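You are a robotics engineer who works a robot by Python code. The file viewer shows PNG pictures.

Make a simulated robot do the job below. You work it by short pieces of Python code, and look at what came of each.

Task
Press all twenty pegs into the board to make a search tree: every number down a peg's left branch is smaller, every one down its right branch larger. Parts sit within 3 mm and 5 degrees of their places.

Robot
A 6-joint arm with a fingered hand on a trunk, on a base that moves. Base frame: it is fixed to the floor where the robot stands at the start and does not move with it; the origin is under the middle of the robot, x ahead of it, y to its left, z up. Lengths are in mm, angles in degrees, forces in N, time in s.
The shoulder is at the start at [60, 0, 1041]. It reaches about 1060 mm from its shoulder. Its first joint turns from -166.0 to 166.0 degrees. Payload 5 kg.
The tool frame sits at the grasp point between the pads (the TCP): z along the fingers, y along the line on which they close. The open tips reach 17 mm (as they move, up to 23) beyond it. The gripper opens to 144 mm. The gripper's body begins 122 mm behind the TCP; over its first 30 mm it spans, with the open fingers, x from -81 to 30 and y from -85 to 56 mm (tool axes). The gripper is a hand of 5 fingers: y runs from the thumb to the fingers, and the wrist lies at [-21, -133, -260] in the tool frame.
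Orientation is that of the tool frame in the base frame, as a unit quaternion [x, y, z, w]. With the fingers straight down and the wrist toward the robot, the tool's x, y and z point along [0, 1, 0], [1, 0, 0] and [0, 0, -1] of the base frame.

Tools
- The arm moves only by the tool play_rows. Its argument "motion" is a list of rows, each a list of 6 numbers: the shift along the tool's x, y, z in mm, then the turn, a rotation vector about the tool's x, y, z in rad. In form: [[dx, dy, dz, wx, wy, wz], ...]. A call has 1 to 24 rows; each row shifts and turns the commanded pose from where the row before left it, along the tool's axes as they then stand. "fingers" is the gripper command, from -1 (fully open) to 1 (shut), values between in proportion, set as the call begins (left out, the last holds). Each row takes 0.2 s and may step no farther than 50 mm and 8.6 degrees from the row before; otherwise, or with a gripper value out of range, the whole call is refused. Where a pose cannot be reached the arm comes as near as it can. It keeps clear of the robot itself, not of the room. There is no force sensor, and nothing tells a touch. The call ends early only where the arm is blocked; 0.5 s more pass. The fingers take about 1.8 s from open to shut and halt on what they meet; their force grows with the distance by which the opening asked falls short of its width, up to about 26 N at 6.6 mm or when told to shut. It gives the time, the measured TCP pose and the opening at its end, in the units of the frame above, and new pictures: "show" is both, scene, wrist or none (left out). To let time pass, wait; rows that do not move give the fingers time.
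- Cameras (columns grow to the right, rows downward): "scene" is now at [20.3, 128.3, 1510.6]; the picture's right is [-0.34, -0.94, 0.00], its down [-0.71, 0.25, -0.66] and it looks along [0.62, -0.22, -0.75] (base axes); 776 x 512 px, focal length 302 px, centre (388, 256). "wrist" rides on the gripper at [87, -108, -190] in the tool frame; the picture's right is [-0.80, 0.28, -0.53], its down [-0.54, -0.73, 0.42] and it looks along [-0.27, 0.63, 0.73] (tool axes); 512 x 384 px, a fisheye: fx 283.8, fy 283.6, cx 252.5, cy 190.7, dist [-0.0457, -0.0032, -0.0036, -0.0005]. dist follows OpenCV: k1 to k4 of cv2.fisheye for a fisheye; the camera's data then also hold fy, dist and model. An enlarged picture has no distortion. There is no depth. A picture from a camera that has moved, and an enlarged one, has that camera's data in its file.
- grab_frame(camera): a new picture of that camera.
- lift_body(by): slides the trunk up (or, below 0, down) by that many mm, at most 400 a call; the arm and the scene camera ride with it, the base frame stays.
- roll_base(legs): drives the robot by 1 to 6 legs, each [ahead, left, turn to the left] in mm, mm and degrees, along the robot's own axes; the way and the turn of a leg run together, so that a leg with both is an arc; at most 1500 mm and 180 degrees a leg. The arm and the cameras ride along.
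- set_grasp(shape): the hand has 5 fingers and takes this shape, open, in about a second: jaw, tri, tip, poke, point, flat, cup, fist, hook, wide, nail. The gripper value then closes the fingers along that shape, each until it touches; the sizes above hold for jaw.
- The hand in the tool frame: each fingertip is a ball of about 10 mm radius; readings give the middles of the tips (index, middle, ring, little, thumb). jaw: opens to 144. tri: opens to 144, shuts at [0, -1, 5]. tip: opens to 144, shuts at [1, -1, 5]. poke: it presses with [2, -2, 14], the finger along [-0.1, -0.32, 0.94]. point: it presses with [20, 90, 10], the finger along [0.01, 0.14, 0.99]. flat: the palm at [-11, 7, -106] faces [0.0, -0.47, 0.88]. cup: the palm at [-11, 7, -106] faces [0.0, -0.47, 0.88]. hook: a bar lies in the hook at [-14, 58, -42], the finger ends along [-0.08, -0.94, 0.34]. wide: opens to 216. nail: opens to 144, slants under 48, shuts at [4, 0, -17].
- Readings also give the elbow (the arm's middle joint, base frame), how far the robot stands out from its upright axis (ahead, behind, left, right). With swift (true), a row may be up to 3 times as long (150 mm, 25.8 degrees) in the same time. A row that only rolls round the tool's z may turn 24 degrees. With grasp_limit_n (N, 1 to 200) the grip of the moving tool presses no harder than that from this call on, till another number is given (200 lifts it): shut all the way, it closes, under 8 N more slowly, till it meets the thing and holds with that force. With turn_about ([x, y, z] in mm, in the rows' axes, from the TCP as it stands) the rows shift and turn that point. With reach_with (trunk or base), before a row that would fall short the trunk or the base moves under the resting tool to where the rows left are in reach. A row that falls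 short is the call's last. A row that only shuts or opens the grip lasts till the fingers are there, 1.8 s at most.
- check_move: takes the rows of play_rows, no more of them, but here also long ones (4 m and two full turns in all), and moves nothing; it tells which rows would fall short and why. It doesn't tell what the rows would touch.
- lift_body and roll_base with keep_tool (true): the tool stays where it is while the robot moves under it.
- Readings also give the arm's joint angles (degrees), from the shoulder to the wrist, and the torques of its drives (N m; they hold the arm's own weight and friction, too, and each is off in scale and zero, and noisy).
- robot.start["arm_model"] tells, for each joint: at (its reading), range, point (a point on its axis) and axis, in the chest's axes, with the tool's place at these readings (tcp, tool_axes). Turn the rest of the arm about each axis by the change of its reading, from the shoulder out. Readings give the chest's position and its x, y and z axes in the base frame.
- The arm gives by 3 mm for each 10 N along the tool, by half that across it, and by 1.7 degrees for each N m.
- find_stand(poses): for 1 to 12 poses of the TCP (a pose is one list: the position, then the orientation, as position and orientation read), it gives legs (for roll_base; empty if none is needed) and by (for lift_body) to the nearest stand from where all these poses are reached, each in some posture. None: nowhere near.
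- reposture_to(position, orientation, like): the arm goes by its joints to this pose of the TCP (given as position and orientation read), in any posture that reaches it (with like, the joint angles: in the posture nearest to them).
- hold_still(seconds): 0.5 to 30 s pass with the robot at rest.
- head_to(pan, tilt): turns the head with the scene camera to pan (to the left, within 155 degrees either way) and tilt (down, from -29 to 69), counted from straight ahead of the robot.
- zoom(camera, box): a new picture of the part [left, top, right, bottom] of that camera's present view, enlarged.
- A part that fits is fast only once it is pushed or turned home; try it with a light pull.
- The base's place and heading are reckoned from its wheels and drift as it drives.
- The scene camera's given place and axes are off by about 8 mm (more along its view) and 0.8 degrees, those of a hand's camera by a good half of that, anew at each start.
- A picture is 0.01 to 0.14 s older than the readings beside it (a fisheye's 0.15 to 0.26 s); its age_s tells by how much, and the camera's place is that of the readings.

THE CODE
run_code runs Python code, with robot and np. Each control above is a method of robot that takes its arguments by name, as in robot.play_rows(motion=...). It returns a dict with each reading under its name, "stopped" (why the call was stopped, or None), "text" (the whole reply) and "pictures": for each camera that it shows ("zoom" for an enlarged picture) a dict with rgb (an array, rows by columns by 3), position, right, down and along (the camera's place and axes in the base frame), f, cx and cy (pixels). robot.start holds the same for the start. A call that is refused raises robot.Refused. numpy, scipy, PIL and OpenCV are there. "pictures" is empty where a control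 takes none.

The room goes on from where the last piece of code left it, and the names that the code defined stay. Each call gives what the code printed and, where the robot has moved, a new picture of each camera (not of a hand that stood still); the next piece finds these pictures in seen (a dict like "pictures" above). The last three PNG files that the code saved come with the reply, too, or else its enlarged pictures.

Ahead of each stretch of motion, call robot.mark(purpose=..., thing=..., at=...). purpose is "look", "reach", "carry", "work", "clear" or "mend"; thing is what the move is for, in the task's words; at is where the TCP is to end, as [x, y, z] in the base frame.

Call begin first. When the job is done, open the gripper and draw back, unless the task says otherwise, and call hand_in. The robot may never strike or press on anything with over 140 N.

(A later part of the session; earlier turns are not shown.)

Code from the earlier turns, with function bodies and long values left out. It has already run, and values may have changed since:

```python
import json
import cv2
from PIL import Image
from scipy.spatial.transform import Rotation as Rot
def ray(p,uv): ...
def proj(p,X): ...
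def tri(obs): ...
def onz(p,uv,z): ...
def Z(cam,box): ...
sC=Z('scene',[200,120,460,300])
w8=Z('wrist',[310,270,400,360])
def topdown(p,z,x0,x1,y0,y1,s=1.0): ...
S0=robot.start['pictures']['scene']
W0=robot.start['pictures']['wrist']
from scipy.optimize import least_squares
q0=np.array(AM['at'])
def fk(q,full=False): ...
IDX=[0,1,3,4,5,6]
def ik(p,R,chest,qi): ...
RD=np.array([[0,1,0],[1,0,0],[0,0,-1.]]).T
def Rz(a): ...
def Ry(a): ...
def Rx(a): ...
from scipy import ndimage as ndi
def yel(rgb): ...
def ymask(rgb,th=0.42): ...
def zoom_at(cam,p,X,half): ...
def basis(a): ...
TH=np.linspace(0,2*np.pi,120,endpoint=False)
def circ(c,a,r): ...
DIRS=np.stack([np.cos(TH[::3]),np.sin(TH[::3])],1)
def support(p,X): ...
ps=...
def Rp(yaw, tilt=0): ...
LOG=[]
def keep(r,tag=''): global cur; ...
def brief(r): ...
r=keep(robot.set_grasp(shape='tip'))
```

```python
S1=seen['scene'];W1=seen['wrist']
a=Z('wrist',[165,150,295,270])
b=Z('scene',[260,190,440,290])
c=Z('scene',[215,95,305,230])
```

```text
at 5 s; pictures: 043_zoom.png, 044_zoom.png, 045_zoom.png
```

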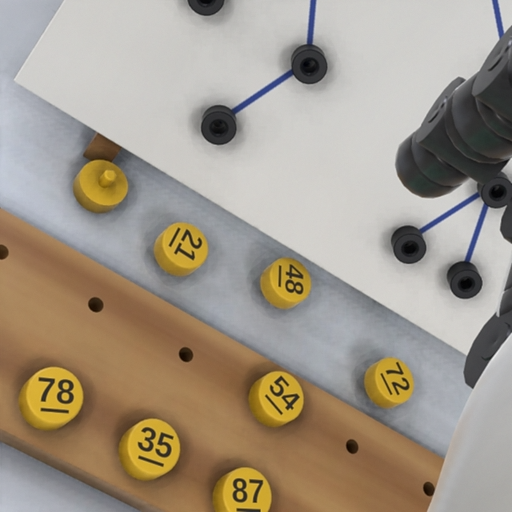

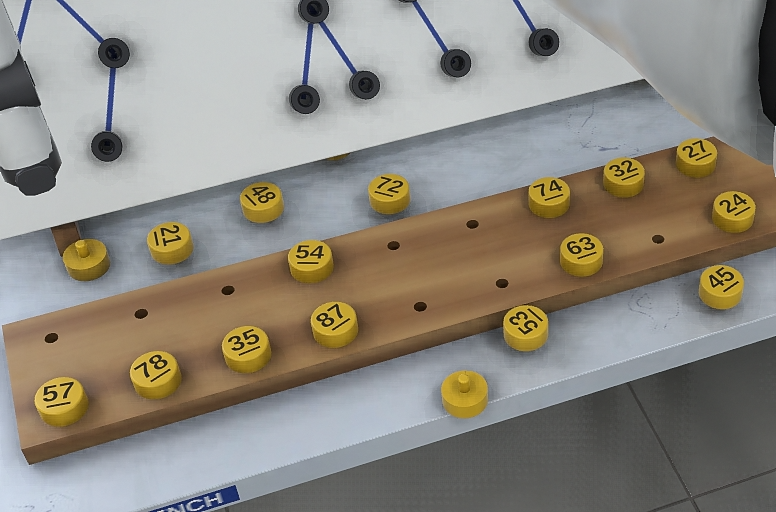

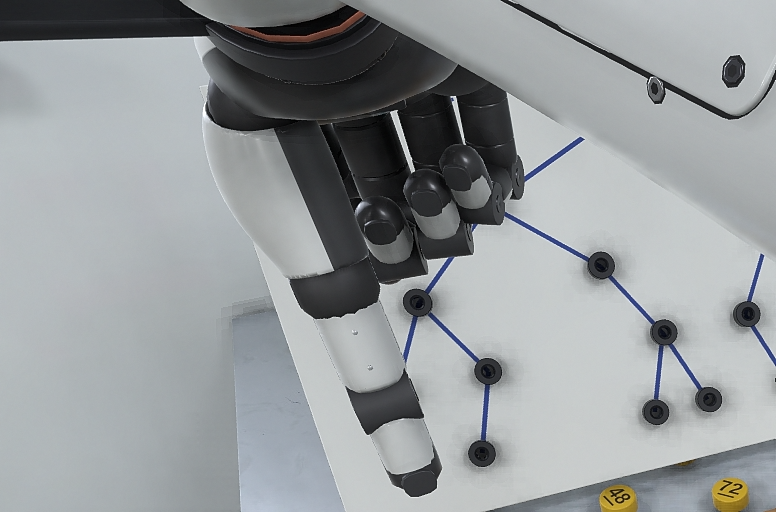

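```python
sb=b
print('sliver',onz(sb,(338,160),818),onz(sb,(338,160),830))
a=Z('scene',[315,205,365,240]);Image.fromarray(a['rgb']).save('a.png')
a2=Z('scene',[245,215,305,255]);Image.fromarray(a2['rgb']).save('b.png')
a3=Z('wrist',[300,250,400,350]);Image.fromarray(a3['rgb']).save('c.png')
```

```text
sliver [603.6  21.6 818. ] [589.9  23.4 830. ]
at 8 s; pictures: a.png, b.png, c.png
```

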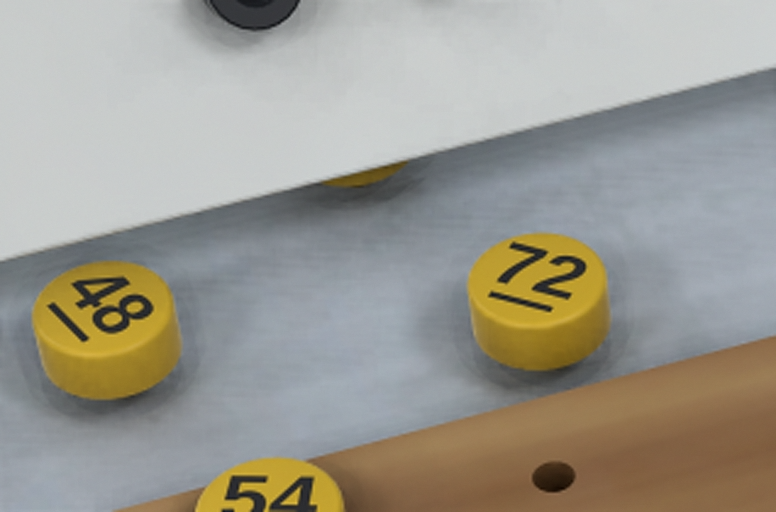

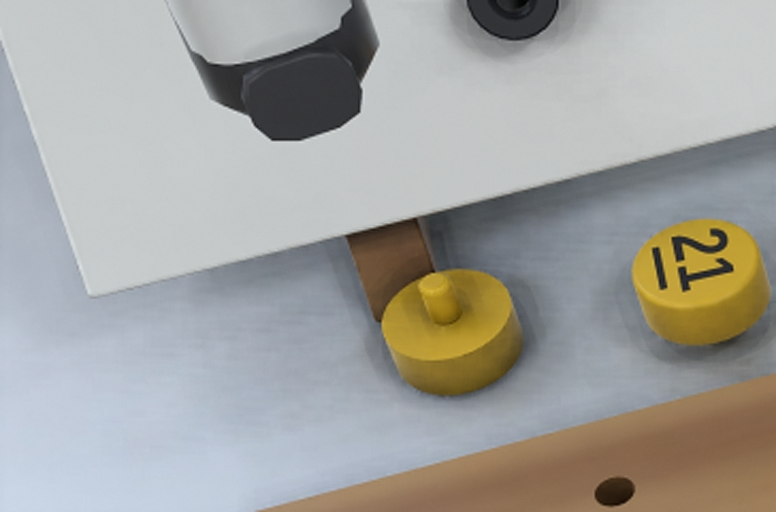

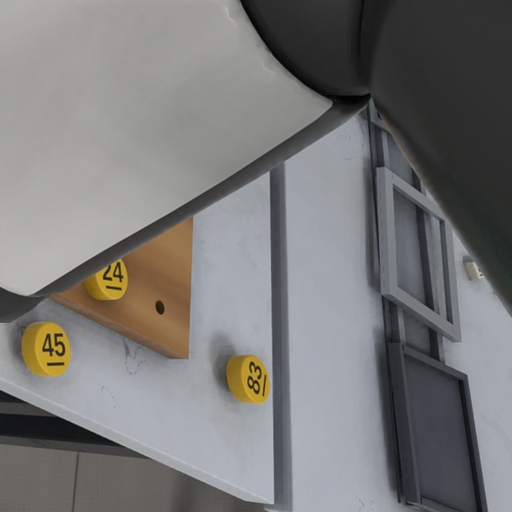

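```python
def pose(r):
    return np.array(r['position'],float),Rot.from_quat(r['orientation']).as_matrix()
pT,RT=pose(cur)
hw=Z('wrist',[240,110,370,260]); hs=Z('scene',[205,90,315,235]); hc=Z('scene',[70,20,290,160])
def draw(p,pts,name,col=(255,0,0)):
    im=p['rgb'].copy()
    for i,uv in enumerate(proj(p,np.array(pts))):
        if np.all(np.abs(uv)<5000):
            cv2.circle(im,tuple(int(round(x)) for x in uv),3,col,-1)
    Image.fromarray(im).save(name)
ft=np.array(cur['fingertips'])@RT.T+pT
draw(hw,ft,'a.png');draw(hs,ft,'b.png');draw(hc,[pT+RT@[87,-108,-190],pT+RT@[-21,-133,-260]],'c.png')
```

```text
at 10 s; pictures: a.png, b.png, c.png
```

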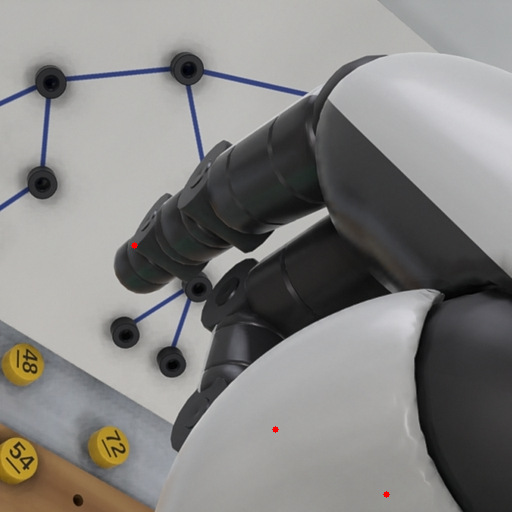

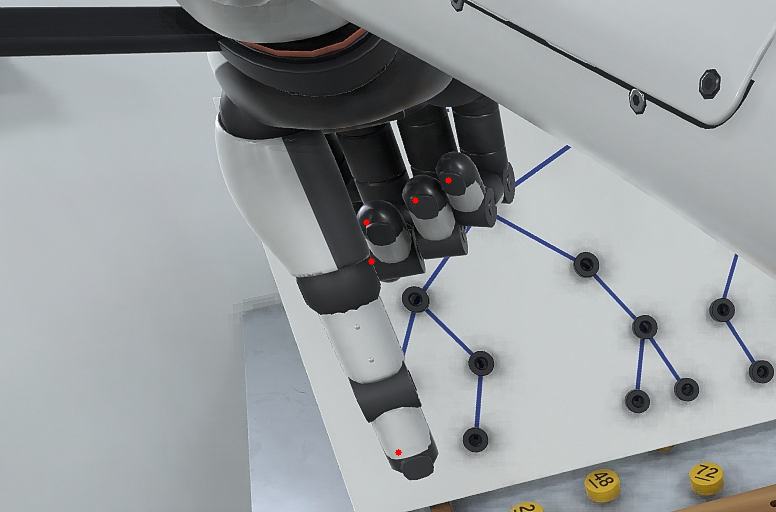

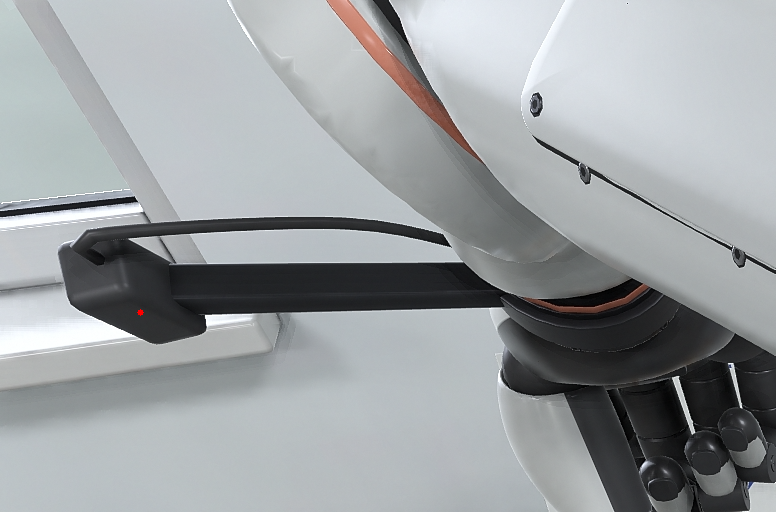

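```python
def onplane_tool(p,uv,pT,RT,ax,val):
    o,d=ray(p,uv);o=RT.T@(o-pT);d=RT.T@d;return o+d*(val-o[ax])/d[ax]
for n,uv,x in [('mid PIP',(228,280),-4),('mid DIP',(195,410),-4),('idx PIP',(200,168),14),('idx DIP',(150,212),12),('idx tip',(140,255),1.5),('idx MCP',(345,110),18)]:
    print(n,onplane_tool(hw,uv,pT,RT,0,x))
for n,uv,y in [('mid DIP',(380,260),10),('ring DIP',(428,240),3),('little DIP',(465,208),0),('little PIP',(490,180),25),('thumb IP',(370,400),-80),('thumb MP',(322,290),-70),('thumb tip',(398,455),-82),('thumb base',(240,180),-70)]:
    print(n,onplane_tool(hs,uv,pT,RT,1,y))
```

```text
mid PIP [ -4.   40.9 -47.1]
mid DIP [ -4.    1.1 -46.4]
idx PIP [ 14.   66.9 -49.4]
idx DIP [ 12.   69.6 -23.5]
idx tip [ 1.5 72.8 -3.4]
idx MCP [  18.    34.1 -107.7]
mid DIP [-11.1  10.  -36.6]
ring DIP [-35.2   3.  -46.1]
little DIP [-55.4   0.  -60. ]
little PIP [-69.6  25.  -58.4]
thumb IP [  2.6 -80.  -25.4]
thumb MP [  4.8 -70.  -73.6]
thumb tip [  0.4 -82.    4.8]
thumb base [  15.9  -70.  -121.8]
at 10 s; pictures: none, as the robot has not moved
```

```python
from scipy.spatial.transform import Slerp
def hand_spheres(w=44):
    h=w/2+10;k=h/82
    S=[];nm=[]
    def seg(n,a,b,ra,rb,m=3):
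        for t in np.linspace(0,1,m): S.append([*(np.array(a)*(1-t)+np.array(b)*t),ra*(1-t)+rb*t]);nm.append(n)
    iy=np.interp(h,[10,82],[42,67]);dy=np.interp(h,[10,82],[24,76]);ty=np.interp(h,[10,82],[-24,-80]);my=np.interp(h,[10,82],[-52,-70])
    seg('tip',[1.5,h,4],[0,-h,4],10,10,2)
    seg('idx',[4,dy,-17],[6,iy,-44],11,12);seg('idx',[6,iy,-44],[8,32,-100],12,16)
    seg('thumb',[2,ty,-22],[4,my,-72],12,16);seg('thumb',[4,my,-72],[10,-65,-122],16,24)
    seg('mid',[-13,43,-45],[-12,8,-42],13,12);seg('ring',[-38,38,-52],[-36,3,-50],13,12);seg('little',[-66,27,-62],[-56,0,-62],13,12)
    seg('mcp',[8,32,-100],[-66,18,-110],16,16,4);seg('little',[-66,27,-62],[-66,18,-110],13,16);seg('palm',[-62,0,-125],[-50,-50,-150],20,28)
    seg('wrist',[-21,-55,-156],[-21,-100,-215],42,48);seg('wrist',[-21,-100,-215],[-21,-133,-260],48,62)
    seg('cam',[88,-113,-196],[88,-113,-196],25,25,1);seg('cam',[20,-95,-205],[75,-110,-200],12,12)
    return np.array(S),nm
ZT=818.
PEG={'57':[418,250,849],'78':[420,190,849],'35':[421,130,849],'87':[423,70,849],'54':[486,71,849],'63':[427,-110,849],'24':[429,-230,849],'74':[489,-110,849],'32':[490,-170,849],'27':[491,-230,849],
 '21':[545,162,842],'48':[565,91,842],'72':[544,0,842],'53':[381,-54,842],'45':[368,-195,842],'83':[400,-370,842],'A':[347,1,831],'B':[559,222,831]}
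PEG={k:np.array(v,float) for k,v in PEG.items()}
NB=np.array([-np.sin(np.radians(54)),0,np.cos(np.radians(54))]);UB=np.array([NB[2],0,-NB[0]]);B0=np.array([578.,0,852]);BT=8.
def sdbox(P,lo,hi):
    d=np.maximum(np.array(lo)-P,P-np.array(hi));return np.linalg.norm(np.maximum(d,0),axis=1)+np.minimum(d.max(1),0)
def sdcyl(P,top,a,r,h):
    d=P-top;z=d@a;rho=np.linalg.norm(d-np.outer(z,a),axis=1);q=np.stack([rho-r,np.maximum(z,-h-z)],1)
    return np.linalg.norm(np.maximum(q,0),axis=1)+np.minimum(q.max(1),0)
PLACED={};SOCK={}
def world_sd(P,skip=()):
    D={'table':sdbox(P,[333,-1500,ZT-25],[1000,390,ZT]),'rack':sdbox(P,[398,-322,ZT],[512,285,ZT+18])}
    Q=np.stack([(P-B0)@UB,P[:,1],(P-B0)@NB],1)
    D['board']=sdbox(Q,[0,-340,-BT],[350,305,0])
    for k,v in PEG.items():
        if k not in skip: D[k]=sdcyl(P,v,np.array([0,0,1.]),15,24)
    for k,v in SOCK.items():
        if k not in skip: D['s'+k]=sdcyl(P,v+NB*13,NB,15,27) if k in PLACED else sdcyl(P,v,NB,11,14)
    return D
def clear(p,R,w=44,skip=(),tips=False,top=2):
    S,nm=hand_spheres(w);P=S[:,:3]@R.T+p;out=[]
    for k,d in world_sd(P,skip).items():
        d=d-S[:,3]
        if not tips and k in('table','rack'): d[:2]=99
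        i=np.argmin(d);out.append((round(float(d[i]),1),k,nm[i]))
    return sorted(out)[:top]
def chest(): return np.array(cur['chest position'],float)
for dz in (0,-120):
  for yaw in (10,20,30):
    q=np.array(cur['joint angles']);print('yaw',yaw,'dz',dz)
    for t in (0,25,52,25,0,-20,-38):
        R=Rp(yaw,t);p=np.array([347,1,829.])-R@[0,0,4]+[0,0,4*(t<0)]
        q,e=ik(p,R,chest()+[0,0,dz],q)
        if t in(52,0,-38):print('  ',t,np.round(q[IDX]),round(e),clear(p,R,skip=['A']),p+R@[87,-108,-190])
```

```text
yaw 10 dz 0
   0 [  7.   6. 135.  70.  12. -89.] 0 [(7.7, 'rack', 'idx'), (21.0, 'table', 'idx')] [ 225.5   67.9 1023. ]
   52 [-27.  20. 135.  97. -61. -78.] 0 [(4.3, 'rack', 'idx'), (9.8, 'table', 'idx')] [204.8 185.5 879.9]
   0 [  7.   6. 135.  70.  12. -89.] 0 [(7.7, 'rack', 'idx'), (21.0, 'table', 'idx')] [ 225.5   67.9 1023. ]
   -38 [  27.   24.  122.   60.   60. -100.] 0 [(-1.3, '53', 'ring'), (-1.2, 'rack', 'little')] [ 249.5  -67.9 1039.4]
yaw 20 dz 0
   0 [  10.    8.  133.   66.   21. -100.] 0 [(9.4, 'rack', 'idx'), (21.0, 'table', 'idx')] [ 215.8   45.8 1023. ]
   52 [-25.  16. 141.  80. -56. -74.] 0 [(9.2, 'rack', 'idx'), (9.8, 'table', 'idx')] [174.9 158.  879.9]
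   0 [  10.    8.  133.   66.   21. -100.] 0 [(9.4, 'rack', 'idx'), (21.0, 'table', 'idx')] [ 215.8   45.8 1023. ]
   -38 [  26.   28.  115.   49.   67. -101.] 0 [(-4.6, 'rack', 'little'), (-0.9, '53', 'ring')] [ 262.9  -83.8 1039.4]
yaw 30 dz 0
   0 [  12.   10.  130.   59.   30. -108.] 0 [(12.2, 'rack', 'idx'), (21.0, 'table', 'idx')] [ 210.    22.3 1023. ]
   52 [-20.  13. 147.  61. -52. -69.] 0 [(9.8, 'table', 'idx'), (15.1, 'rack', 'idx')] [150.3 125.8 879.9]
   0 [  12.   10.  130.   59.   30. -108.] 0 [(12.2, 'rack', 'idx'), (21.0, 'table', 'idx')] [ 210.    22.3 1023. ]
   -38 [  25.   33.  108.   39.   75. -103.] 0 [(-4.6, 'rack', 'little'), (-2.0, '53', 'little')] [ 278.9  -97.1 1039.4]
yaw 10 dz -120
   0 [  7.  -7. 129.  18.  28. -44.] 0 [(7.7, 'rack', 'idx'), (21.0, 'table', 'idx')] [ 225.5   67.9 1023. ]
   52 [ -28.    2.  133. -101.   60.   46.] 0 [(4.3, 'rack', 'idx'), (9.8, 'table', 'idx')] [204.8 185.5 879.9]
   0 [  7.  -7. 129.  18.  28. -44.] 0 [(7.7, 'rack', 'idx'), (21.0, 'table', 'idx')] [ 225.5   67.9 1023. ]
   -38 [ 27.  10. 120.  46.  67. -83.] 0 [(-1.3, '53', 'ring'), (-1.2, 'rack', 'little')] [ 249.5  -67.9 1039.4]
yaw 20 dz -120
   0 [ 10.  -5. 127.  28.  35. -66.] 0 [(9.4, 'rack', 'idx'), (21.0, 'table', 'idx')] [ 215.8   45.8 1023. ]
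   52 [ -25.   -3.  140. -108.   50.   49.] 0 [(9.2, 'rack', 'idx'), (9.8, 'table', 'idx')] [174.9 158.  879.9]
   0 [ 10.  -5. 127.  28.  35. -66.] 0 [(9.4, 'rack', 'idx'), (21.0, 'table', 'idx')] [ 215.8   45.8 1023. ]
   -38 [ 26.  15. 113.  38.  76. -88.] 0 [(-4.6, 'rack', 'little'), (-0.9, '53', 'ring')] [ 262.9  -83.8 1039.4]
yaw 30 dz -120
   0 [ 12.  -2. 124.  31.  43. -83.] 0 [(12.2, 'rack', 'idx'), (21.0, 'table', 'idx')] [ 210.    22.3 1023. ]
   52 [ -20.   -9.  145. -117.   38.   56.] 0 [(9.8, 'table', 'idx'), (15.1, 'rack', 'idx')] [150.3 125.8 879.9]
   0 [ 12.  -2. 124.  31.  43. -83.] 0 [(12.2, 'rack', 'idx'), (21.0, 'table', 'idx')] [ 210.    22.3 1023. ]
   -38 [ 25.  21. 105.  30.  85. -94.] 0 [(-4.6, 'rack', 'little'), (-2.0, '53', 'little')] [ 278.9  -97.1 1039.4]
at 10 s; pictures: none, as the robot has not moved
```

```python
robot.mark(purpose='reach',thing='peg lying stem up at the front',at=[300,190,1045])
r=keep(robot.lift_body(by=-150));brief(r)
S2=robot.grab_frame(camera='scene')['pictures']['scene'];W2=robot.grab_frame(camera='wrist')['pictures']['wrist']
a=zoom_at('scene',S2,[600,20,830],70);Image.fromarray(a['rgb']).save('a.png')
a=zoom_at('wrist',W2,[600,20,830],50);Image.fromarray(a['rgb']).save('b.png')
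```

```text
{'stopped': None, 'time_s': 12.7, 'position': [300.0, 190.1, 1044.3], 'orientation': [0.709, 0.706, -0.001, 0.001], 'opening': 135.8, 'fingertips': [[1.5, 81.6, 3.6], [-12.5, -4.5, -67.3], [-35.6, -11.2, -78.5], [-51.8, -12.0, -88.3], [-0.3, -82.6, 2.8]], 'joint angles': [-28.7, -15.0, 0.0, 102.2, -39.2, 71.5, 13.5], 'robot x, y, heading': [-202.1, 1.3, -0.2], 'chest position': [-203.3, -0.2, 893.1]}
at 14 s; pictures: scene, wrist, a.png, b.png
```

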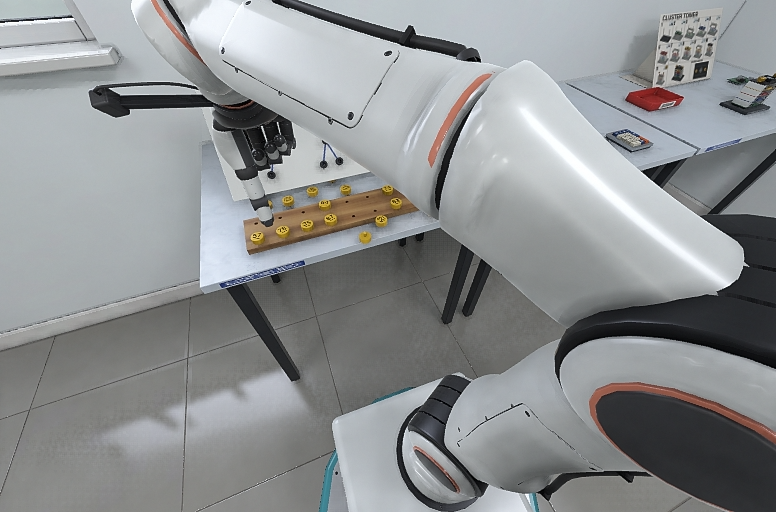

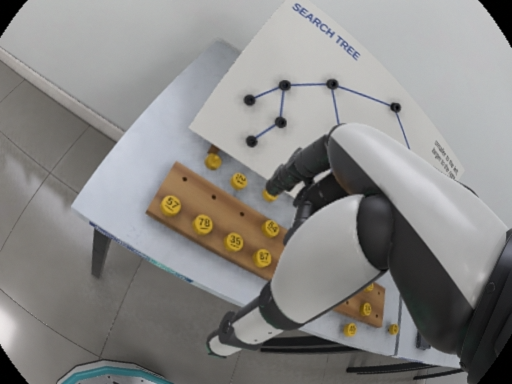

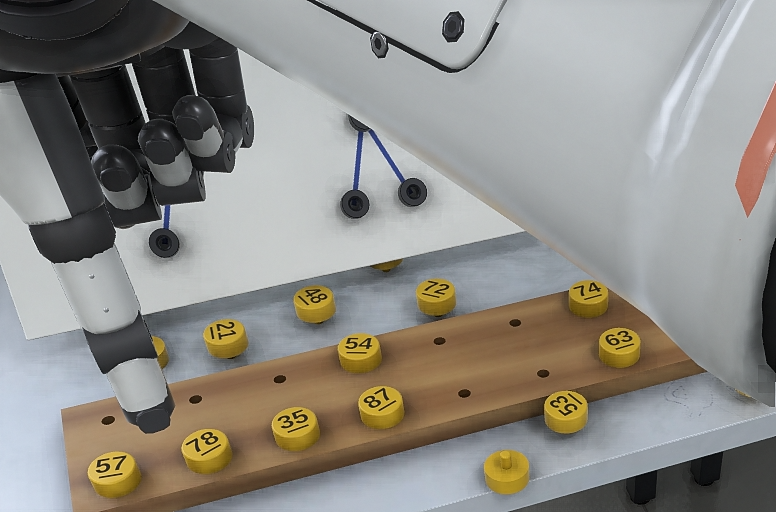

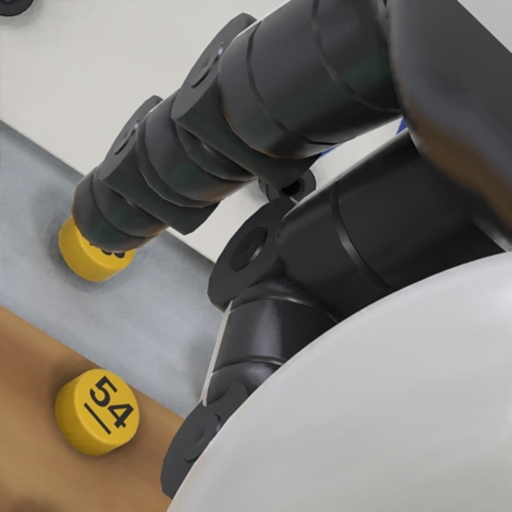

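```python
a=zoom_at('scene',S2,[600,20,830],25);Image.fromarray(a['rgb']).save('a.png');sH=a
a=Z('wrist',[410,120,480,190]);Image.fromarray(a['rgb']).save('b.png')
```

```text
at 16 s; pictures: a.png, b.png
```

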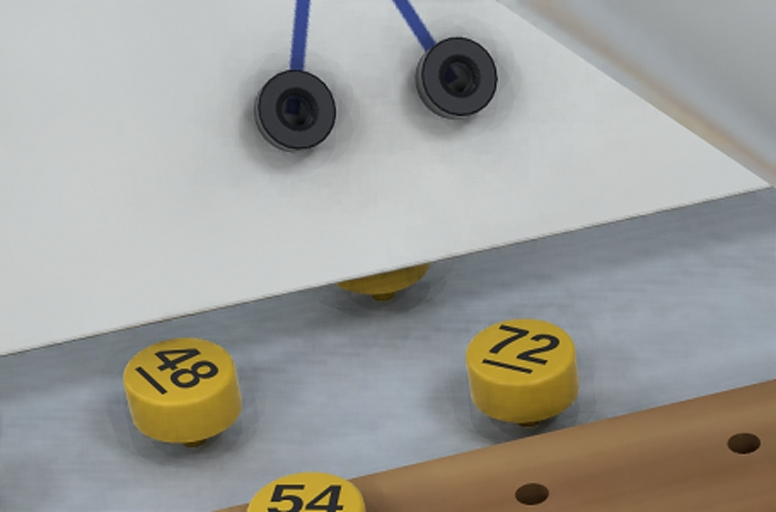

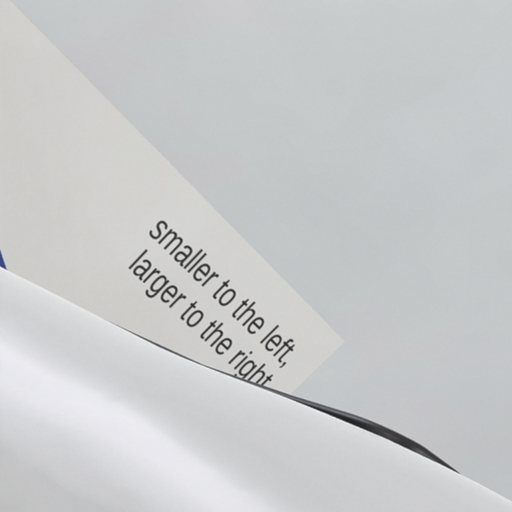

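```python
import time
t=time.time();a=Z('wrist',[200,100,290,190]);print(time.time()-t)
t=time.time();a2=Z('wrist',[200,100,230,130]);print(time.time()-t)
for p in (a,a2,W2):print({k:(np.round(v,4).tolist() if isinstance(v,np.ndarray) else v) for k,v in p.items() if k!='rgb'})
r=robot.zoom(camera='wrist',box=[200,100,290,190]);print(r.keys())
pT,RT=pose(cur)
print(RT.T@(W2['position']-pT),(RT.T@np.array([W2['right'],W2['down'],W2['along']]).T).T.round(4).tolist())
pT0,RT0=pose(robot.start)
print(RT0.T@(W0['position']-pT0),(RT0.T@np.array([W0['right'],W0['down'],W0['along']]).T).T.round(4).tolist())
print(cur['orientation'],type(cur['orientation']))
```

```text
3.466184616088867
2.4776499271392822
{'position': [191.8, 279.0, 1232.5], 'right': [0.2816, -0.7964, 0.5352], 'down': [-0.7277, -0.5409, -0.4218], 'along': [0.6254, -0.2707, -0.7318], 'f': 1528.0, 'cx': 299.3, 'cy': 515.4, 'age_s': 0.237}
{'position': [191.8, 279.0, 1232.5], 'right': [0.2816, -0.7963, 0.5352], 'down': [-0.7277, -0.5409, -0.4218], 'along': [0.6254, -0.2707, -0.7318], 'f': 1910.0, 'cx': 519.6, 'cy': 786.5, 'age_s': 0.233}
{'position': [191.8, 279.0, 1232.7], 'right': [0.2817, -0.7963, 0.5353], 'down': [-0.7276, -0.541, -0.4217], 'along': [0.6254, -0.2708, -0.7318], 'f': 283.8, 'cx': 252.5, 'cy': 190.7, 'fy': 283.6, 'dist': [-0.0457, -0.0032, -0.0036, -0.0005], 'model': 'fisheye', 'age_s': 0.238}
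dict_keys(['stopped', 'text', '5.38 times; it has an f, cx and cy of its own', 'pictures'])
[  87.9 -108.6 -188.6] [[-0.7966, 0.2851, -0.533], [-0.5429, -0.7253, 0.4232], [-0.2661, 0.6265, 0.7326]]
[  88.4 -108.7 -191.4] [[-0.7957, 0.2839, -0.5351], [-0.543, -0.7259, 0.4223], [-0.2685, 0.6265, 0.7317]]
[0.709, 0.706, -0.001, 0.001] <class 'list'>
at 18 s; pictures: 060_zoom.png, 061_zoom.png, 062_zoom.png
```

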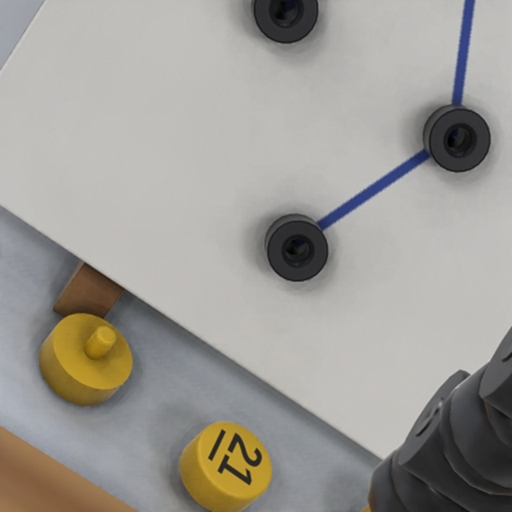

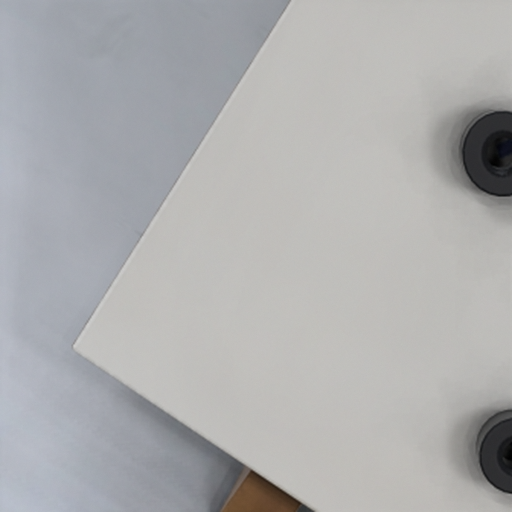

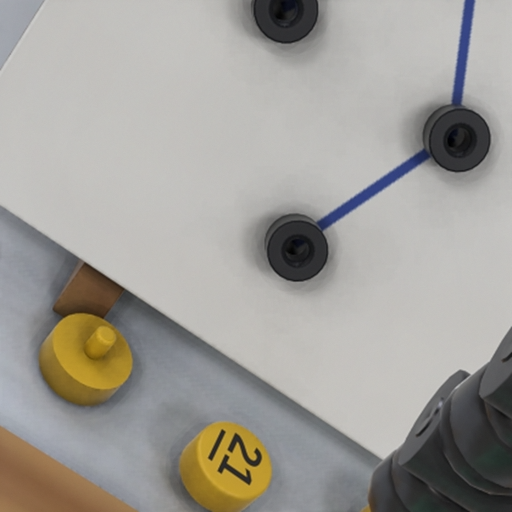

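```python
sp={'LLL':(212,351),'LL':(233,275),'LLR':(293,331),'LLRL':(287,400),'L':(293,189),'LR':(390,238),'LRR':(443,293),'LRRL':(435,359),'LRRR':(480,347),'T':(428,88),'RL':(534,205),'RLL':(512,274),'RLLR':(547,328),'RLR':(580,258),'RLRR':(612,310)}
wp={'RR':(268,102),'RRR':(237,192),'RRRL':(146,243),'RRRR':(196,269)}
K=np.array([[628.4,237.5,944.5],[596.4,186.9,891.5],[633.4,164.7,940.9],[600.2,42.2,892.1],[671.7,56.9,991.8],[637.8,19.4,940.],[710.1,130.6,1040.1]])
c=K.mean(0);n=np.linalg.svd(K-c)[2][2];n*=np.sign(n[2]);print(n.round(3).tolist())
def onpl(p,uv,c,n):
    o,d=ray(p,uv);return o+d*((c-o)@n)/(d@n)
for k,uv in sp.items(): SOCK[k]=onpl(sC,uv,c,n)
for k,uv in wp.items(): SOCK[k]=onpl(w8,uv,c,n)
for k,v in SOCK.items():print(k,v)
HOLE={}
ex=np.array([484.1-481.1,131.7-252.6,0]);ex/=np.linalg.norm(ex);ey=np.array([-ex[1],ex[0],0])
for i in range(10):
    HOLE['b%d'%(i+1)]=np.array([481.1,252.4,836.])+ex*60.3*i
    HOLE['f%d'%(i+1)]=np.array([418.3,250.2,836.])+ex*60.3*i
FULL={'f1':'57','f2':'78','f3':'35','f4':'87','f7':'63','f9':'24','b4':'54','b7':'74','b8':'32','b9':'27'}
draw(W2,list(SOCK.values())+list(HOLE.values()),'a.png')
im=Image.open('a.png');im.resize((1024,768)).save('a.png')
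```

```text
[-0.8, -0.033, 0.599]
LLL [630.4 237.7 942.8]
LL [668.5 201.6 991.7]
LLR [632.6 164.6 941.6]
LLRL [595.1 186.9 892.8]
L [ 708.2  130.9 1040.7]
LR [673.5  56.6 990.4]
LRR [637.4  19.6 940.1]
LRRL [600.2  42.4 891.7]
LRRR [601.6  -4.  891. ]
T [ 750.8  -11.1 1089.9]
RL [678.  -88.7 988.5]
RLL [640.6 -51.9 940.5]
RLLR [604.4 -75.8 890.8]
RLR [ 642.3 -124.9  938.8]
RLRR [ 607.  -148.2  890.3]
RR [ 683.8 -244.9  987.7]
RRR [ 647.7 -280.6  937.5]
RRRL [ 609.7 -257.2  888. ]
RRRR [ 611.3 -304.4  887.5]
at 18 s; pictures: a.png
```

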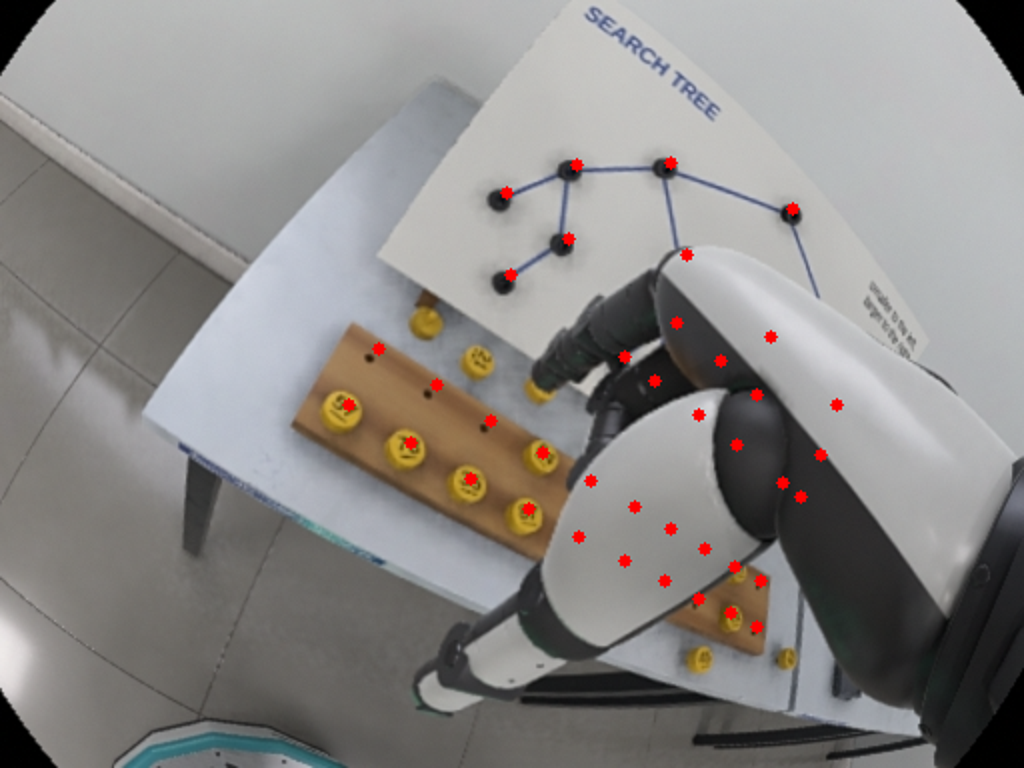

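```python
import os,glob
print(os.getcwd());print(sorted(os.listdir('.')))
f=sorted(glob.glob('*zoom.png'))[0];print(Image.open(f).info)
```

```text
/workdir/runs/start0
['.link', '.mark', '.new', '.shown', 'a.png', 'b.png', 'c.png', 'now.json', 'pics', 'printed.txt', 'td.png']
Traceback (most recent call last):
  File "code22", line 4, in <module>
    f=sorted(glob.glob('*zoom.png'))[0];print(Image.open(f).info)
      ~~~~~~~~~~~~~~~~~~~~~~~~~~~~~~^^^
IndexError: list index out of range
at 18 s; pictures: none, as the robot has not moved
```

```python
print(sorted(os.listdir('pics')))
f=sorted(glob.glob('pics/*zoom.png'))[0];print(Image.open(f).info)
```

```text
['000_scene.json', '000_scene.png', '000_wrist.json', '000_wrist.png', '001_scene.json', '001_scene.png', '001_wrist.json', '001_wrist.png', '002_zoom.json', '002_zoom.png', '003_zoom.json', '003_zoom.png', '004_zoom.json', '004_zoom.png', '005_zoom.json', '005_zoom.png', '006_zoom.json', '006_zoom.png', '007_zoom.json', '007_zoom.png', '008_zoom.json', '008_zoom.png', '009_zoom.json', '009_zoom.png', '010_zoom.json', '010_zoom.png', '011_zoom.json', '011_zoom.png', '012_zoom.json', '012_zoom.png', '013_zoom.json', '013_zoom.png', '014_zoom.json', '014_zoom.png', '015_zoom.json', '015_zoom.png', '016_zoom.json', '016_zoom.png', '017_zoom.json', '017_zoom.png', '018_zoom.json', '018_zoom.png', '019_zoom.json', '019_zoom.png', '020_zoom.json', '020_zoom.png', '021_zoom.json', '021_zoom.png', '022_zoom.json', '022_zoom.png', '023_zoom.json', '023_zoom.png', '024_zoom.json', '024_zoom.png', '025_zoom.json', '025_zoom.png', '026_zoom.json', '026_zoom.png', '027_zoom.json', '027_zoom.png', '028_zoom.json', '028_zoom.png', '029_zoom.json', '029_zoom.png', '030_zoom.json', '030_zoom.png', '031_zoom.json', '031_zoom.png',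 '032_zoom.json', '032_zoom.png', '033_zoom.json', '033_zoom.png', '034_zoom.json', '034_zoom.png', '035_zoom.json', '035_zoom.png', '036_zoom.json', '036_zoom.png', '037_zoom.json', '037_zoom.png', '038_zoom.json', '038_zoom.png', '039_zoom.json', '039_zoom.png', '040_scene.json', '040_scene.png', '042_scene.json', '042_scene.png', '042_wrist.json', '042_wrist.png', '043_zoom.json', '043_zoom.png', '044_zoom.json', '044_zoom.png', '045_zoom.json', '045_zoom.png', '046_zoom.json', '046_zoom.png', '047_zoom.json', '047_zoom.png', '048_zoom.json', '048_zoom.png', '049_zoom.json', '049_zoom.png', '050_zoom.json', '050_zoom.png', '051_zoom.json', '051_zoom.png', '053_scene.json', '053_scene.png', '054_wrist.json', '054_wrist.png', '055_zoom.json', '055_zoom.png', '056_zoom.json', '056_zoom.png', '057_scene.json', '057_scene.png', '057_wrist.json', '057_wrist.png', '058_zoom.json', '058_zoom.png', '059_zoom.json', '059_zoom.png', '060_zoom.json', '060_zoom.png', '061_zoom.json', '061_zoom.png', '062_zoom.json', '062_zoom.png']
{}
at 18 s; pictures: none, as the robot has not moved
```

```python
print(open('pics/004_zoom.json').read())
def loadpic(n):
    d=json.load(open('pics/%03d_zoom.json'%n));p={k:(np.array(v,float) if isinstance(v,list) else v) for k,v in d.items()}
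    p['rgb']=np.array(Image.open('pics/%03d_zoom.png'%n).convert('RGB'));return p
from scipy.spatial import ConvexHull
RS,HS,RPG,HPG,RH=11.,14.,15.,12.5,4.3
NB=np.array([-0.8,-0.02,0.6]);NB/=np.linalg.norm(NB)
UP=np.array([0,0,1.])
def model(kind,X,ax=None):
    if kind=='s': return np.vstack([circ(X,NB,RS),circ(X-NB*HS,NB,RS)])
    if kind=='h': return circ(X,UP,RH)
    a=UP if ax is None else ax
    if kind=='p': return np.vstack([circ(X,a,RPG-1),circ(X-a*.3,a,RPG-.3),circ(X-a,a,RPG),circ(X-a*HPG,a,RPG)])
    if kind=='i': return np.vstack([circ(X,a,RPG),circ(X-a*(HPG-1),a,RPG),circ(X-a*HPG,a,RPG-1)])
def chan(rgb,kind):
    f=cv2.GaussianBlur(rgb.astype(np.float32),(0,0),0.8)
    if kind=='s': return -f.max(2)
    if kind=='h': return -f[...,0]
    return 200*(f[...,1]-f[...,2])/(f[...,1]+f[...,2]+10)
def outline(uv,n=72):
    H=uv[ConvexHull(uv).vertices];H=np.vstack([H,H[:1]]);s=np.r_[0,np.cumsum(np.linalg.norm(np.diff(H,axis=0),axis=1))]
    t=np.linspace(0,s[-1],n,endpoint=False);P=np.stack([np.interp(t,s,H[:,0]),np.interp(t,s,H[:,1])],1)
    T=np.roll(P,-1,0)-np.roll(P,1,0);N=np.stack([T[:,1],-T[:,0]],1);N/=np.linalg.norm(N,axis=1)[:,None]
    if np.mean(np.sum(N*(P-P.mean(0)),1))<0:N=-N
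    return P,N
def samp(C,P): return ndi.map_coordinates(C,[P[...,1]-.5,P[...,0]-.5],order=1,mode='constant',cval=np.nan)
MINC={'s':35,'h':30,'p':45,'i':45}
def edges(C,P,N,kind,L=6):
    t=np.arange(-L-3,L+3.01,.5);V=samp(C,P[:,None]+t[None,:,None]*N[:,None])
    G=V[:,:-4]-V[:,4:];tt=t[2:-2];ok=~np.isnan(V).any(1);G=np.nan_to_num(G);G[:,np.abs(tt)>L]=0
    i=G.argmax(1);off=np.zeros(len(P));con=np.zeros(len(P))
    for j in range(len(P)):
        a=max(i[j]-4,0);b=i[j]+5;g=np.clip(G[j,a:b]-.4*G[j,i[j]],0,None);off[j]=(g*tt[a:b]).sum()/max(g.sum(),1e-6)
        con[j]=V[j,max(i[j]+2-5,0)]-V[j,min(i[j]+2+5,len(t)-1)]
    return off,ok&(np.nan_to_num(con)>MINC[kind])
def measure(p,kind,X,search=15,ax=None,minfrac=.6):
    X=np.array(X,float);dep=(X-p['position'])@p['along']
    if dep<50:return None
    Hh,Ww=p['rgb'].shape[:2];c=proj(p,X)[0]
    if not(-20<c[0]<Ww+20 and -20<c[1]<Hh+20):return None
    P,N=outline(proj(p,model(kind,X,ax)));key='C'+('p' if kind=='i' else kind)
    if key not in p:p[key]=chan(p['rgb'],kind)
    C=p[key];sc=p['f']/dep;R_=int(search*sc);st=max(1,int(sc*.6));g=np.arange(-R_,R_+1,st)
    D=np.stack(np.meshgrid(g,g),-1).reshape(-1,2);m=max(2,1.3*sc)
    Pi=(P-m*N)[::2];Po=(P+m*N)[::2]
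    S=np.nan_to_num(samp(C,Pi[None]+D[:,None])-samp(C,Po[None]+D[:,None]));S=np.clip(S,-20,2*MINC[kind]).mean(1)
    d=D[S.argmax()].astype(float);dr=0
    for L in (max(5,1.8*sc),max(3,.7*sc)):
        off,ok=edges(C,P+d+dr*N,N,kind,L)
        if ok.mean()<minfrac:return None
        A=np.c_[N,np.ones(len(N))][ok]
        s=least_squares(lambda x:A@x-off[ok],np.zeros(3),loss='cauchy',f_scale=.7);d+=s.x[:2];dr+=s.x[2]
    res=np.abs(A@s.x-off[ok]);good=(res<max(1.2,.3*sc)).sum()/len(P)
    if good<minfrac or abs(dr/sc)>2.5:return None
    uv=c+d
    return dict(n=np.array([(uv[0]-p['cx'])/p['f'],(uv[1]-p['cy'])/p['f']]),uv=uv,dr=dr/sc,good=good,sc=sc,P=P+d+dr*N,shift=d/sc)
def feats():
    F={}
    for k,v in SOCK.items():
        if k not in PLACED:F['s'+k]=('s',v)
    for k,v in HOLE.items():
        if k not in FULL:F['h'+k]=('h',v)
    for k,v in PEG.items():F['p'+k]=('i' if k in INV else 'p',v)
    return F
INV={'A','B'}
VIEWS=[]
def make_view(name,cam,tiles,epoch,search=15,show=None,corr=None):
    V=dict(name=name,cam=cam,epoch=epoch,pos=tiles[0]['position'].copy(),R=np.array([tiles[0]['right'],tiles[0]['down'],tiles[0]['along']]).T,meas={})
    V['R']=Rot.from_matrix(V['R']).as_matrix()
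    ims=[]
    for p in tiles:
        im=p['rgb'].copy()
        if corr: p=dict(p);p.update(corr(V))
        for k,(kind,X) in feats().items():
            m=measure(p,kind,X,search)
            if m:
                for q in m['P']:cv2.circle(im,(int(q[0]),int(q[1])),1,(255,0,0),-1)
                cv2.putText(im,k,(int(m['uv'][0]),int(m['uv'][1])),0,.5,(0,255,255),1)
                if k not in V['meas'] or m['sc']*m['good']**3>V['meas'][k]['sc']*V['meas'][k]['good']**3:V['meas'][k]=m
        ims.append(im)
    V['ims']=ims
    return V
tW2=[Z('wrist',b) for b in ([140,150,230,240],[190,190,280,280],[200,65,310,175],[320,50,420,150],[330,275,410,345])]
tS2=[Z('scene',b) for b in ([240,185,340,262],[320,135,420,250])]
```

```text
{"position": [20.3, 128.3, 1510.6], "right": [-0.3383, -0.941, 0.0008], "down": [-0.71, 0.2547, -0.6565], "along": [0.6176, -0.2227, -0.7543], "f": 859.3, "cx": 553.0, "cy": 386.8, "age_s": 0.054}
at 21 s; pictures: 067_zoom.png, 068_zoom.png, 069_zoom.png
```

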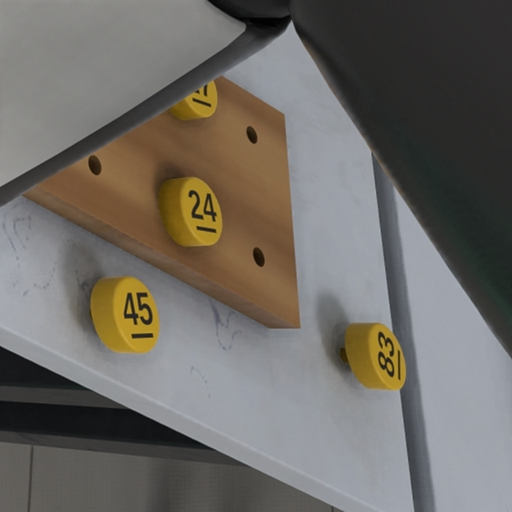

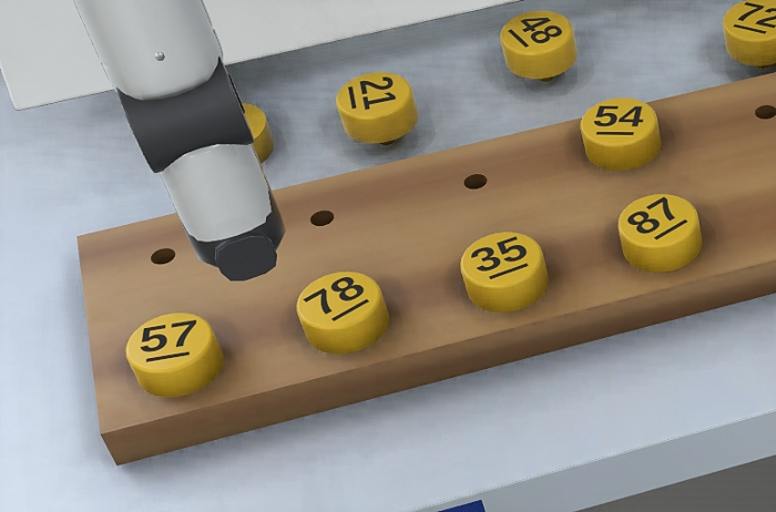

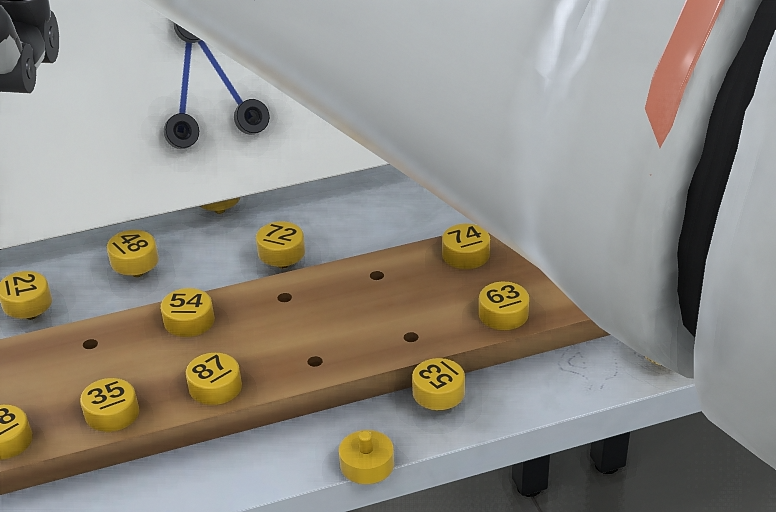

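```python
def grp(ns):return [loadpic(n) for n in ns]
allz=[int(os.path.basename(f)[:3]) for f in sorted(glob.glob('pics/*zoom.png'))]
G={}
for n in allz:
    p=loadpic(n);G.setdefault(tuple(np.round(p['position']/20)),[]).append(n)
print(G)
```

```text
{(np.float64(1.0), np.float64(6.0), np.float64(76.0)): [2, 3, 4, 5, 6, 9, 11, 12, 15, 16, 19, 22, 23, 24, 27, 28, 30, 32, 34, 36, 38], (np.float64(20.0), np.float64(14.0), np.float64(69.0)): [7, 8, 10, 13, 14, 17, 18, 20, 21, 25, 26, 29, 31, 33, 35, 37, 39], (np.float64(10.0), np.float64(14.0), np.float64(69.0)): [43, 48, 49], (np.float64(-9.0), np.float64(6.0), np.float64(76.0)): [44, 45, 46, 47, 50, 51], (np.float64(-9.0), np.float64(6.0), np.float64(68.0)): [55, 58, 68, 69], (np.float64(10.0), np.float64(14.0), np.float64(62.0)): [56, 59, 60, 61, 62, 63, 64, 65, 66, 67]}
at 21 s; pictures: none, as the robot has not moved
```

```python
gl=list(G.values())
t=time.time()
VIEWS=[make_view('S0','scene',grp([2,3,4,5,6,19,30,36]),0),make_view('W0','wrist',grp([8,10,13,14,17,20,31,35,39]),0),make_view('W1','wrist',grp(gl[2]),1,20),make_view('S1','scene',grp([44,45,46,47]),1,20),make_view('S2','scene',grp(gl[4]),1,20),make_view('W2','wrist',grp([56,60,63,64,65,66,67]),1,20)]
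print(time.time()-t)
for V in VIEWS:
    print(V['name'],' '.join('%s(%.1f,%.1f|%.1f,%.2f)'%(k,*m['shift'],m['dr'],m['good']) for k,m in V['meas'].items()))
def sheet(ims,name,cols=3,h=400):
    ims=[cv2.resize(i,(int(i.shape[1]*h/i.shape[0]),h),interpolation=cv2.INTER_AREA) for i in ims]
    rows=[np.hstack(ims[i:i+cols]) for i in range(0,len(ims),cols)];W=max(r.shape[1] for r in rows)
    Image.fromarray(np.vstack([np.pad(r,((0,0),(0,W-r.shape[1]),(0,0))) for r in rows])).save(name)
sheet(VIEWS[5]['ims'][1:],'a.png',3,512)
```

```text
18.275376319885254
S0 sLLL(1.1,-0.0|-0.3,0.90) sLLR(0.3,-0.5|-0.3,0.86) sLLRL(0.5,-0.2|-0.3,0.85) sLRRL(1.0,0.3|-0.4,0.81) sLRRR(1.2,-0.1|-0.4,1.00) sRLLR(2.3,0.3|-0.4,0.90) hb1(-0.2,-0.0|0.1,1.00) hb2(0.0,-0.0|0.2,1.00) hb3(0.2,-0.0|0.2,1.00) hb5(0.5,-0.1|0.2,1.00) hf5(0.3,0.6|0.2,1.00) hb6(0.8,-0.1|0.1,1.00) hf6(0.4,0.6|0.2,1.00) p57(-0.9,0.6|0.5,0.76) p78(-0.3,1.0|0.4,0.83) p35(0.1,0.4|0.4,0.78) p87(0.7,0.8|0.4,0.85) p54(-0.0,0.5|0.4,0.81) p74(-0.1,-0.6|0.3,0.79) p21(-0.1,0.2|0.3,0.97) p48(0.3,0.4|0.3,0.97) p72(1.8,2.1|0.3,0.96) p53(-0.3,0.8|0.4,0.68) pA(-0.3,-0.5|0.2,0.94) pB(-0.6,-0.1|0.4,0.64) hf8(0.6,0.6|0.2,1.00) hb10(1.1,-0.1|0.1,1.00) hf10(0.8,0.6|0.1,1.00) p63(1.9,0.1|0.3,0.85) p32(0.1,-1.1|0.3,0.72) p27(0.2,-1.8|0.6,0.86) p45(-0.3,-1.2|0.2,0.99) sLL(-0.1,0.0|-0.4,0.65) sL(1.6,-0.5|-0.4,0.93) sLR(1.0,-0.1|-0.4,1.00) sLRR(1.0,-0.7|-0.4,0.99) sRL(1.8,-1.2|-0.3,0.97) sRLL(2.5,0.3|-0.4,0.99) sRLR(2.3,-0.9|-0.4,0.99) sRLRR(2.7,0.5|-0.5,1.00)
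W0 sLLRL(-0.0,1.6|-0.5,0.90) sLRRL(1.6,2.9|-0.5,1.00) hb1(-0.1,-0.3|-0.0,1.00) hb2(0.1,-0.4|0.2,1.00) hb3(0.6,-0.3|-0.0,1.00) hf5(0.7,0.2|0.3,1.00) hf6(1.3,0.3|0.3,1.00) p57(-0.8,-0.5|1.1,0.62) p78(-0.3,0.0|0.9,0.71) p35(0.2,-0.2|0.5,0.79) p87(1.1,0.5|0.9,0.72) p54(0.7,-0.4|1.0,0.83) p21(-0.1,0.5|0.3,0.81) p48(0.6,1.1|0.0,1.00) p53(0.8,1.2|0.5,0.82) pA(1.4,-0.3|0.2,0.94) pB(0.2,-0.5|-0.3,0.92) sLLL(-0.3,2.2|-0.4,0.88) sLL(-0.7,1.9|-0.3,0.89) sLLR(0.2,1.8|-0.4,0.89) sLR(1.7,3.0|-0.4,1.00) sLRR(2.3,2.6|-0.5,0.78) hb10(4.4,0.0|0.2,1.00) hf10(3.9,0.9|0.2,1.00) p24(4.7,-0.4|0.5,0.79) p27(3.7,-2.6|0.4,0.85) sRR(1.1,1.6|-0.4,0.71) sRRR(1.6,2.1|-0.4,0.99) sRRRL(0.5,1.4|-0.4,1.00) sRRRR(1.1,1.9|-0.4,1.00) hf8(2.6,0.7|0.1,1.00) p63(3.4,1.0|0.7,0.90) p74(2.5,-1.5|0.8,0.78) p32(3.4,-1.9|0.6,0.62) p45(3.6,-1.2|0.1,0.94) p83(15.2,-16.5|-0.5,0.92)
W1 sLLR(0.1,6.6|-0.2,0.99) sLLRL(-0.6,7.1|-0.3,0.97) sLRRL(1.5,8.3|-0.3,0.99) sLRRR(2.4,8.3|-0.4,1.00) hb2(-1.7,7.0|0.2,1.00) hb3(-0.9,7.2|0.2,1.00) hb5(0.6,7.5|0.1,1.00) hb6(1.4,7.7|0.2,1.00) p78(-2.3,7.7|0.8,0.78) p35(-1.1,7.7|0.9,0.79) p54(-0.5,7.1|0.9,0.88) p21(-1.3,7.3|0.2,0.96) p48(-0.5,7.8|0.2,0.99) p72(0.5,10.4|0.3,1.00) pB(-2.0,6.6|0.3,0.79) hf10(4.0,9.5|0.1,1.00) p45(3.3,7.5|0.3,0.96) p83(15.4,-3.1|-0.2,0.89) sLL(-0.4,6.3|-0.3,0.96) sL(2.1,6.6|-0.2,0.96)
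S1 sLLR(2.8,2.6|-0.4,0.97) sLLRL(2.9,3.7|-0.4,1.00) sLRRL(4.5,3.5|-0.4,1.00) sLRRR(4.6,2.9|-0.4,0.99) sRLLR(6.0,3.1|-0.4,1.00) sRLRR(6.7,3.1|-0.4,1.00) hb1(2.3,5.3|0.1,1.00) hb2(2.8,5.2|0.3,0.89) hb3(3.5,5.0|0.1,1.00) hb5(4.7,4.8|0.2,1.00) hf5(4.5,5.8|0.1,1.00) hb6(5.1,4.6|0.1,1.00) hf6(4.9,5.6|0.1,1.00) hf8(5.8,5.4|0.1,1.00) p57(1.8,6.1|0.5,0.81) p78(2.8,6.2|0.5,0.83) p35(3.8,5.7|0.5,0.82) p87(4.8,5.9|0.5,0.82) p54(4.0,5.3|0.3,0.90) p63(6.7,4.9|0.6,0.78) p24(7.8,3.8|0.7,0.67) p74(4.4,4.3|0.3,0.92) p32(5.2,3.7|0.3,0.86) p27(5.4,3.3|0.2,0.89) p21(2.7,4.8|0.5,0.92) p48(3.7,4.8|0.5,0.94) p72(5.7,6.2|0.5,0.92) p53(4.2,5.5|0.6,0.68) p45(5.2,3.9|0.2,1.00) pA(4.1,5.1|0.2,0.99) pB(1.6,4.7|0.7,0.62) sLL(2.1,2.2|-0.5,0.93) sLR(3.8,1.7|-0.5,0.99) sLRR(4.0,1.8|-0.4,0.99) sRLL(5.8,2.6|-0.4,0.99)
S2 sLLRL(4.5,7.3|-0.7,1.00) sLRRL(5.6,7.4|-0.5,0.76) sLRRR(5.6,6.9|-0.5,0.79) sRL(-14.6,18.6|-2.4,0.79) hb1(4.3,9.3|0.2,1.00) hb2(4.7,9.3|0.2,1.00) hb3(5.1,9.3|0.2,1.00) hb5(5.6,9.2|0.2,1.00) hf5(5.4,10.0|0.2,1.00) hb6(5.8,9.2|0.2,1.00) hf6(5.7,10.0|0.1,1.00) p57(3.7,10.1|0.5,0.82) p78(4.5,10.3|0.4,0.89) p35(5.1,9.9|0.4,0.92) p87(5.9,10.2|0.4,0.85) p54(4.9,9.7|0.4,0.86) p63(7.3,9.9|0.1,0.69) p74(5.1,8.9|0.2,0.93) p21(4.5,8.8|0.3,0.92) p48(5.0,8.9|0.4,0.86) p72(6.5,10.3|0.4,0.75) p53(4.9,9.9|0.4,0.62) pA(5.0,9.2|0.2,1.00)
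W2 p54(-6.1,8.8|0.5,0.78) sLLR(-4.7,8.7|-0.4,0.90) sLLRL(-5.5,9.3|-0.4,0.90) p21(-6.1,9.4|0.3,0.79) pB(-6.7,9.1|0.3,0.76) hb1(-6.7,9.3|0.2,1.00) hb2(-6.3,9.1|0.2,1.00) p57(-7.3,9.0|0.6,0.79) p78(-6.9,9.4|0.6,0.78) hb3(-5.9,9.0|0.2,1.00) p35(-6.0,9.1|0.5,0.81) p87(-5.6,9.5|0.6,0.72) sLLL(-5.1,10.0|-0.7,1.00) sLL(-5.2,8.5|-0.4,0.81) sL(-2.5,8.0|-0.4,0.94) sT(3.1,9.3|-0.3,0.97) hf8(-3.6,9.1|0.1,1.00) hb10(-2.0,8.5|0.1,1.00) hf10(-2.3,9.0|0.1,1.00) p24(-1.7,8.6|0.4,0.74) p45(-2.6,7.0|0.4,0.90) p83(6.8,-3.9|-0.1,0.85)
at 21 s; pictures: a.png
```

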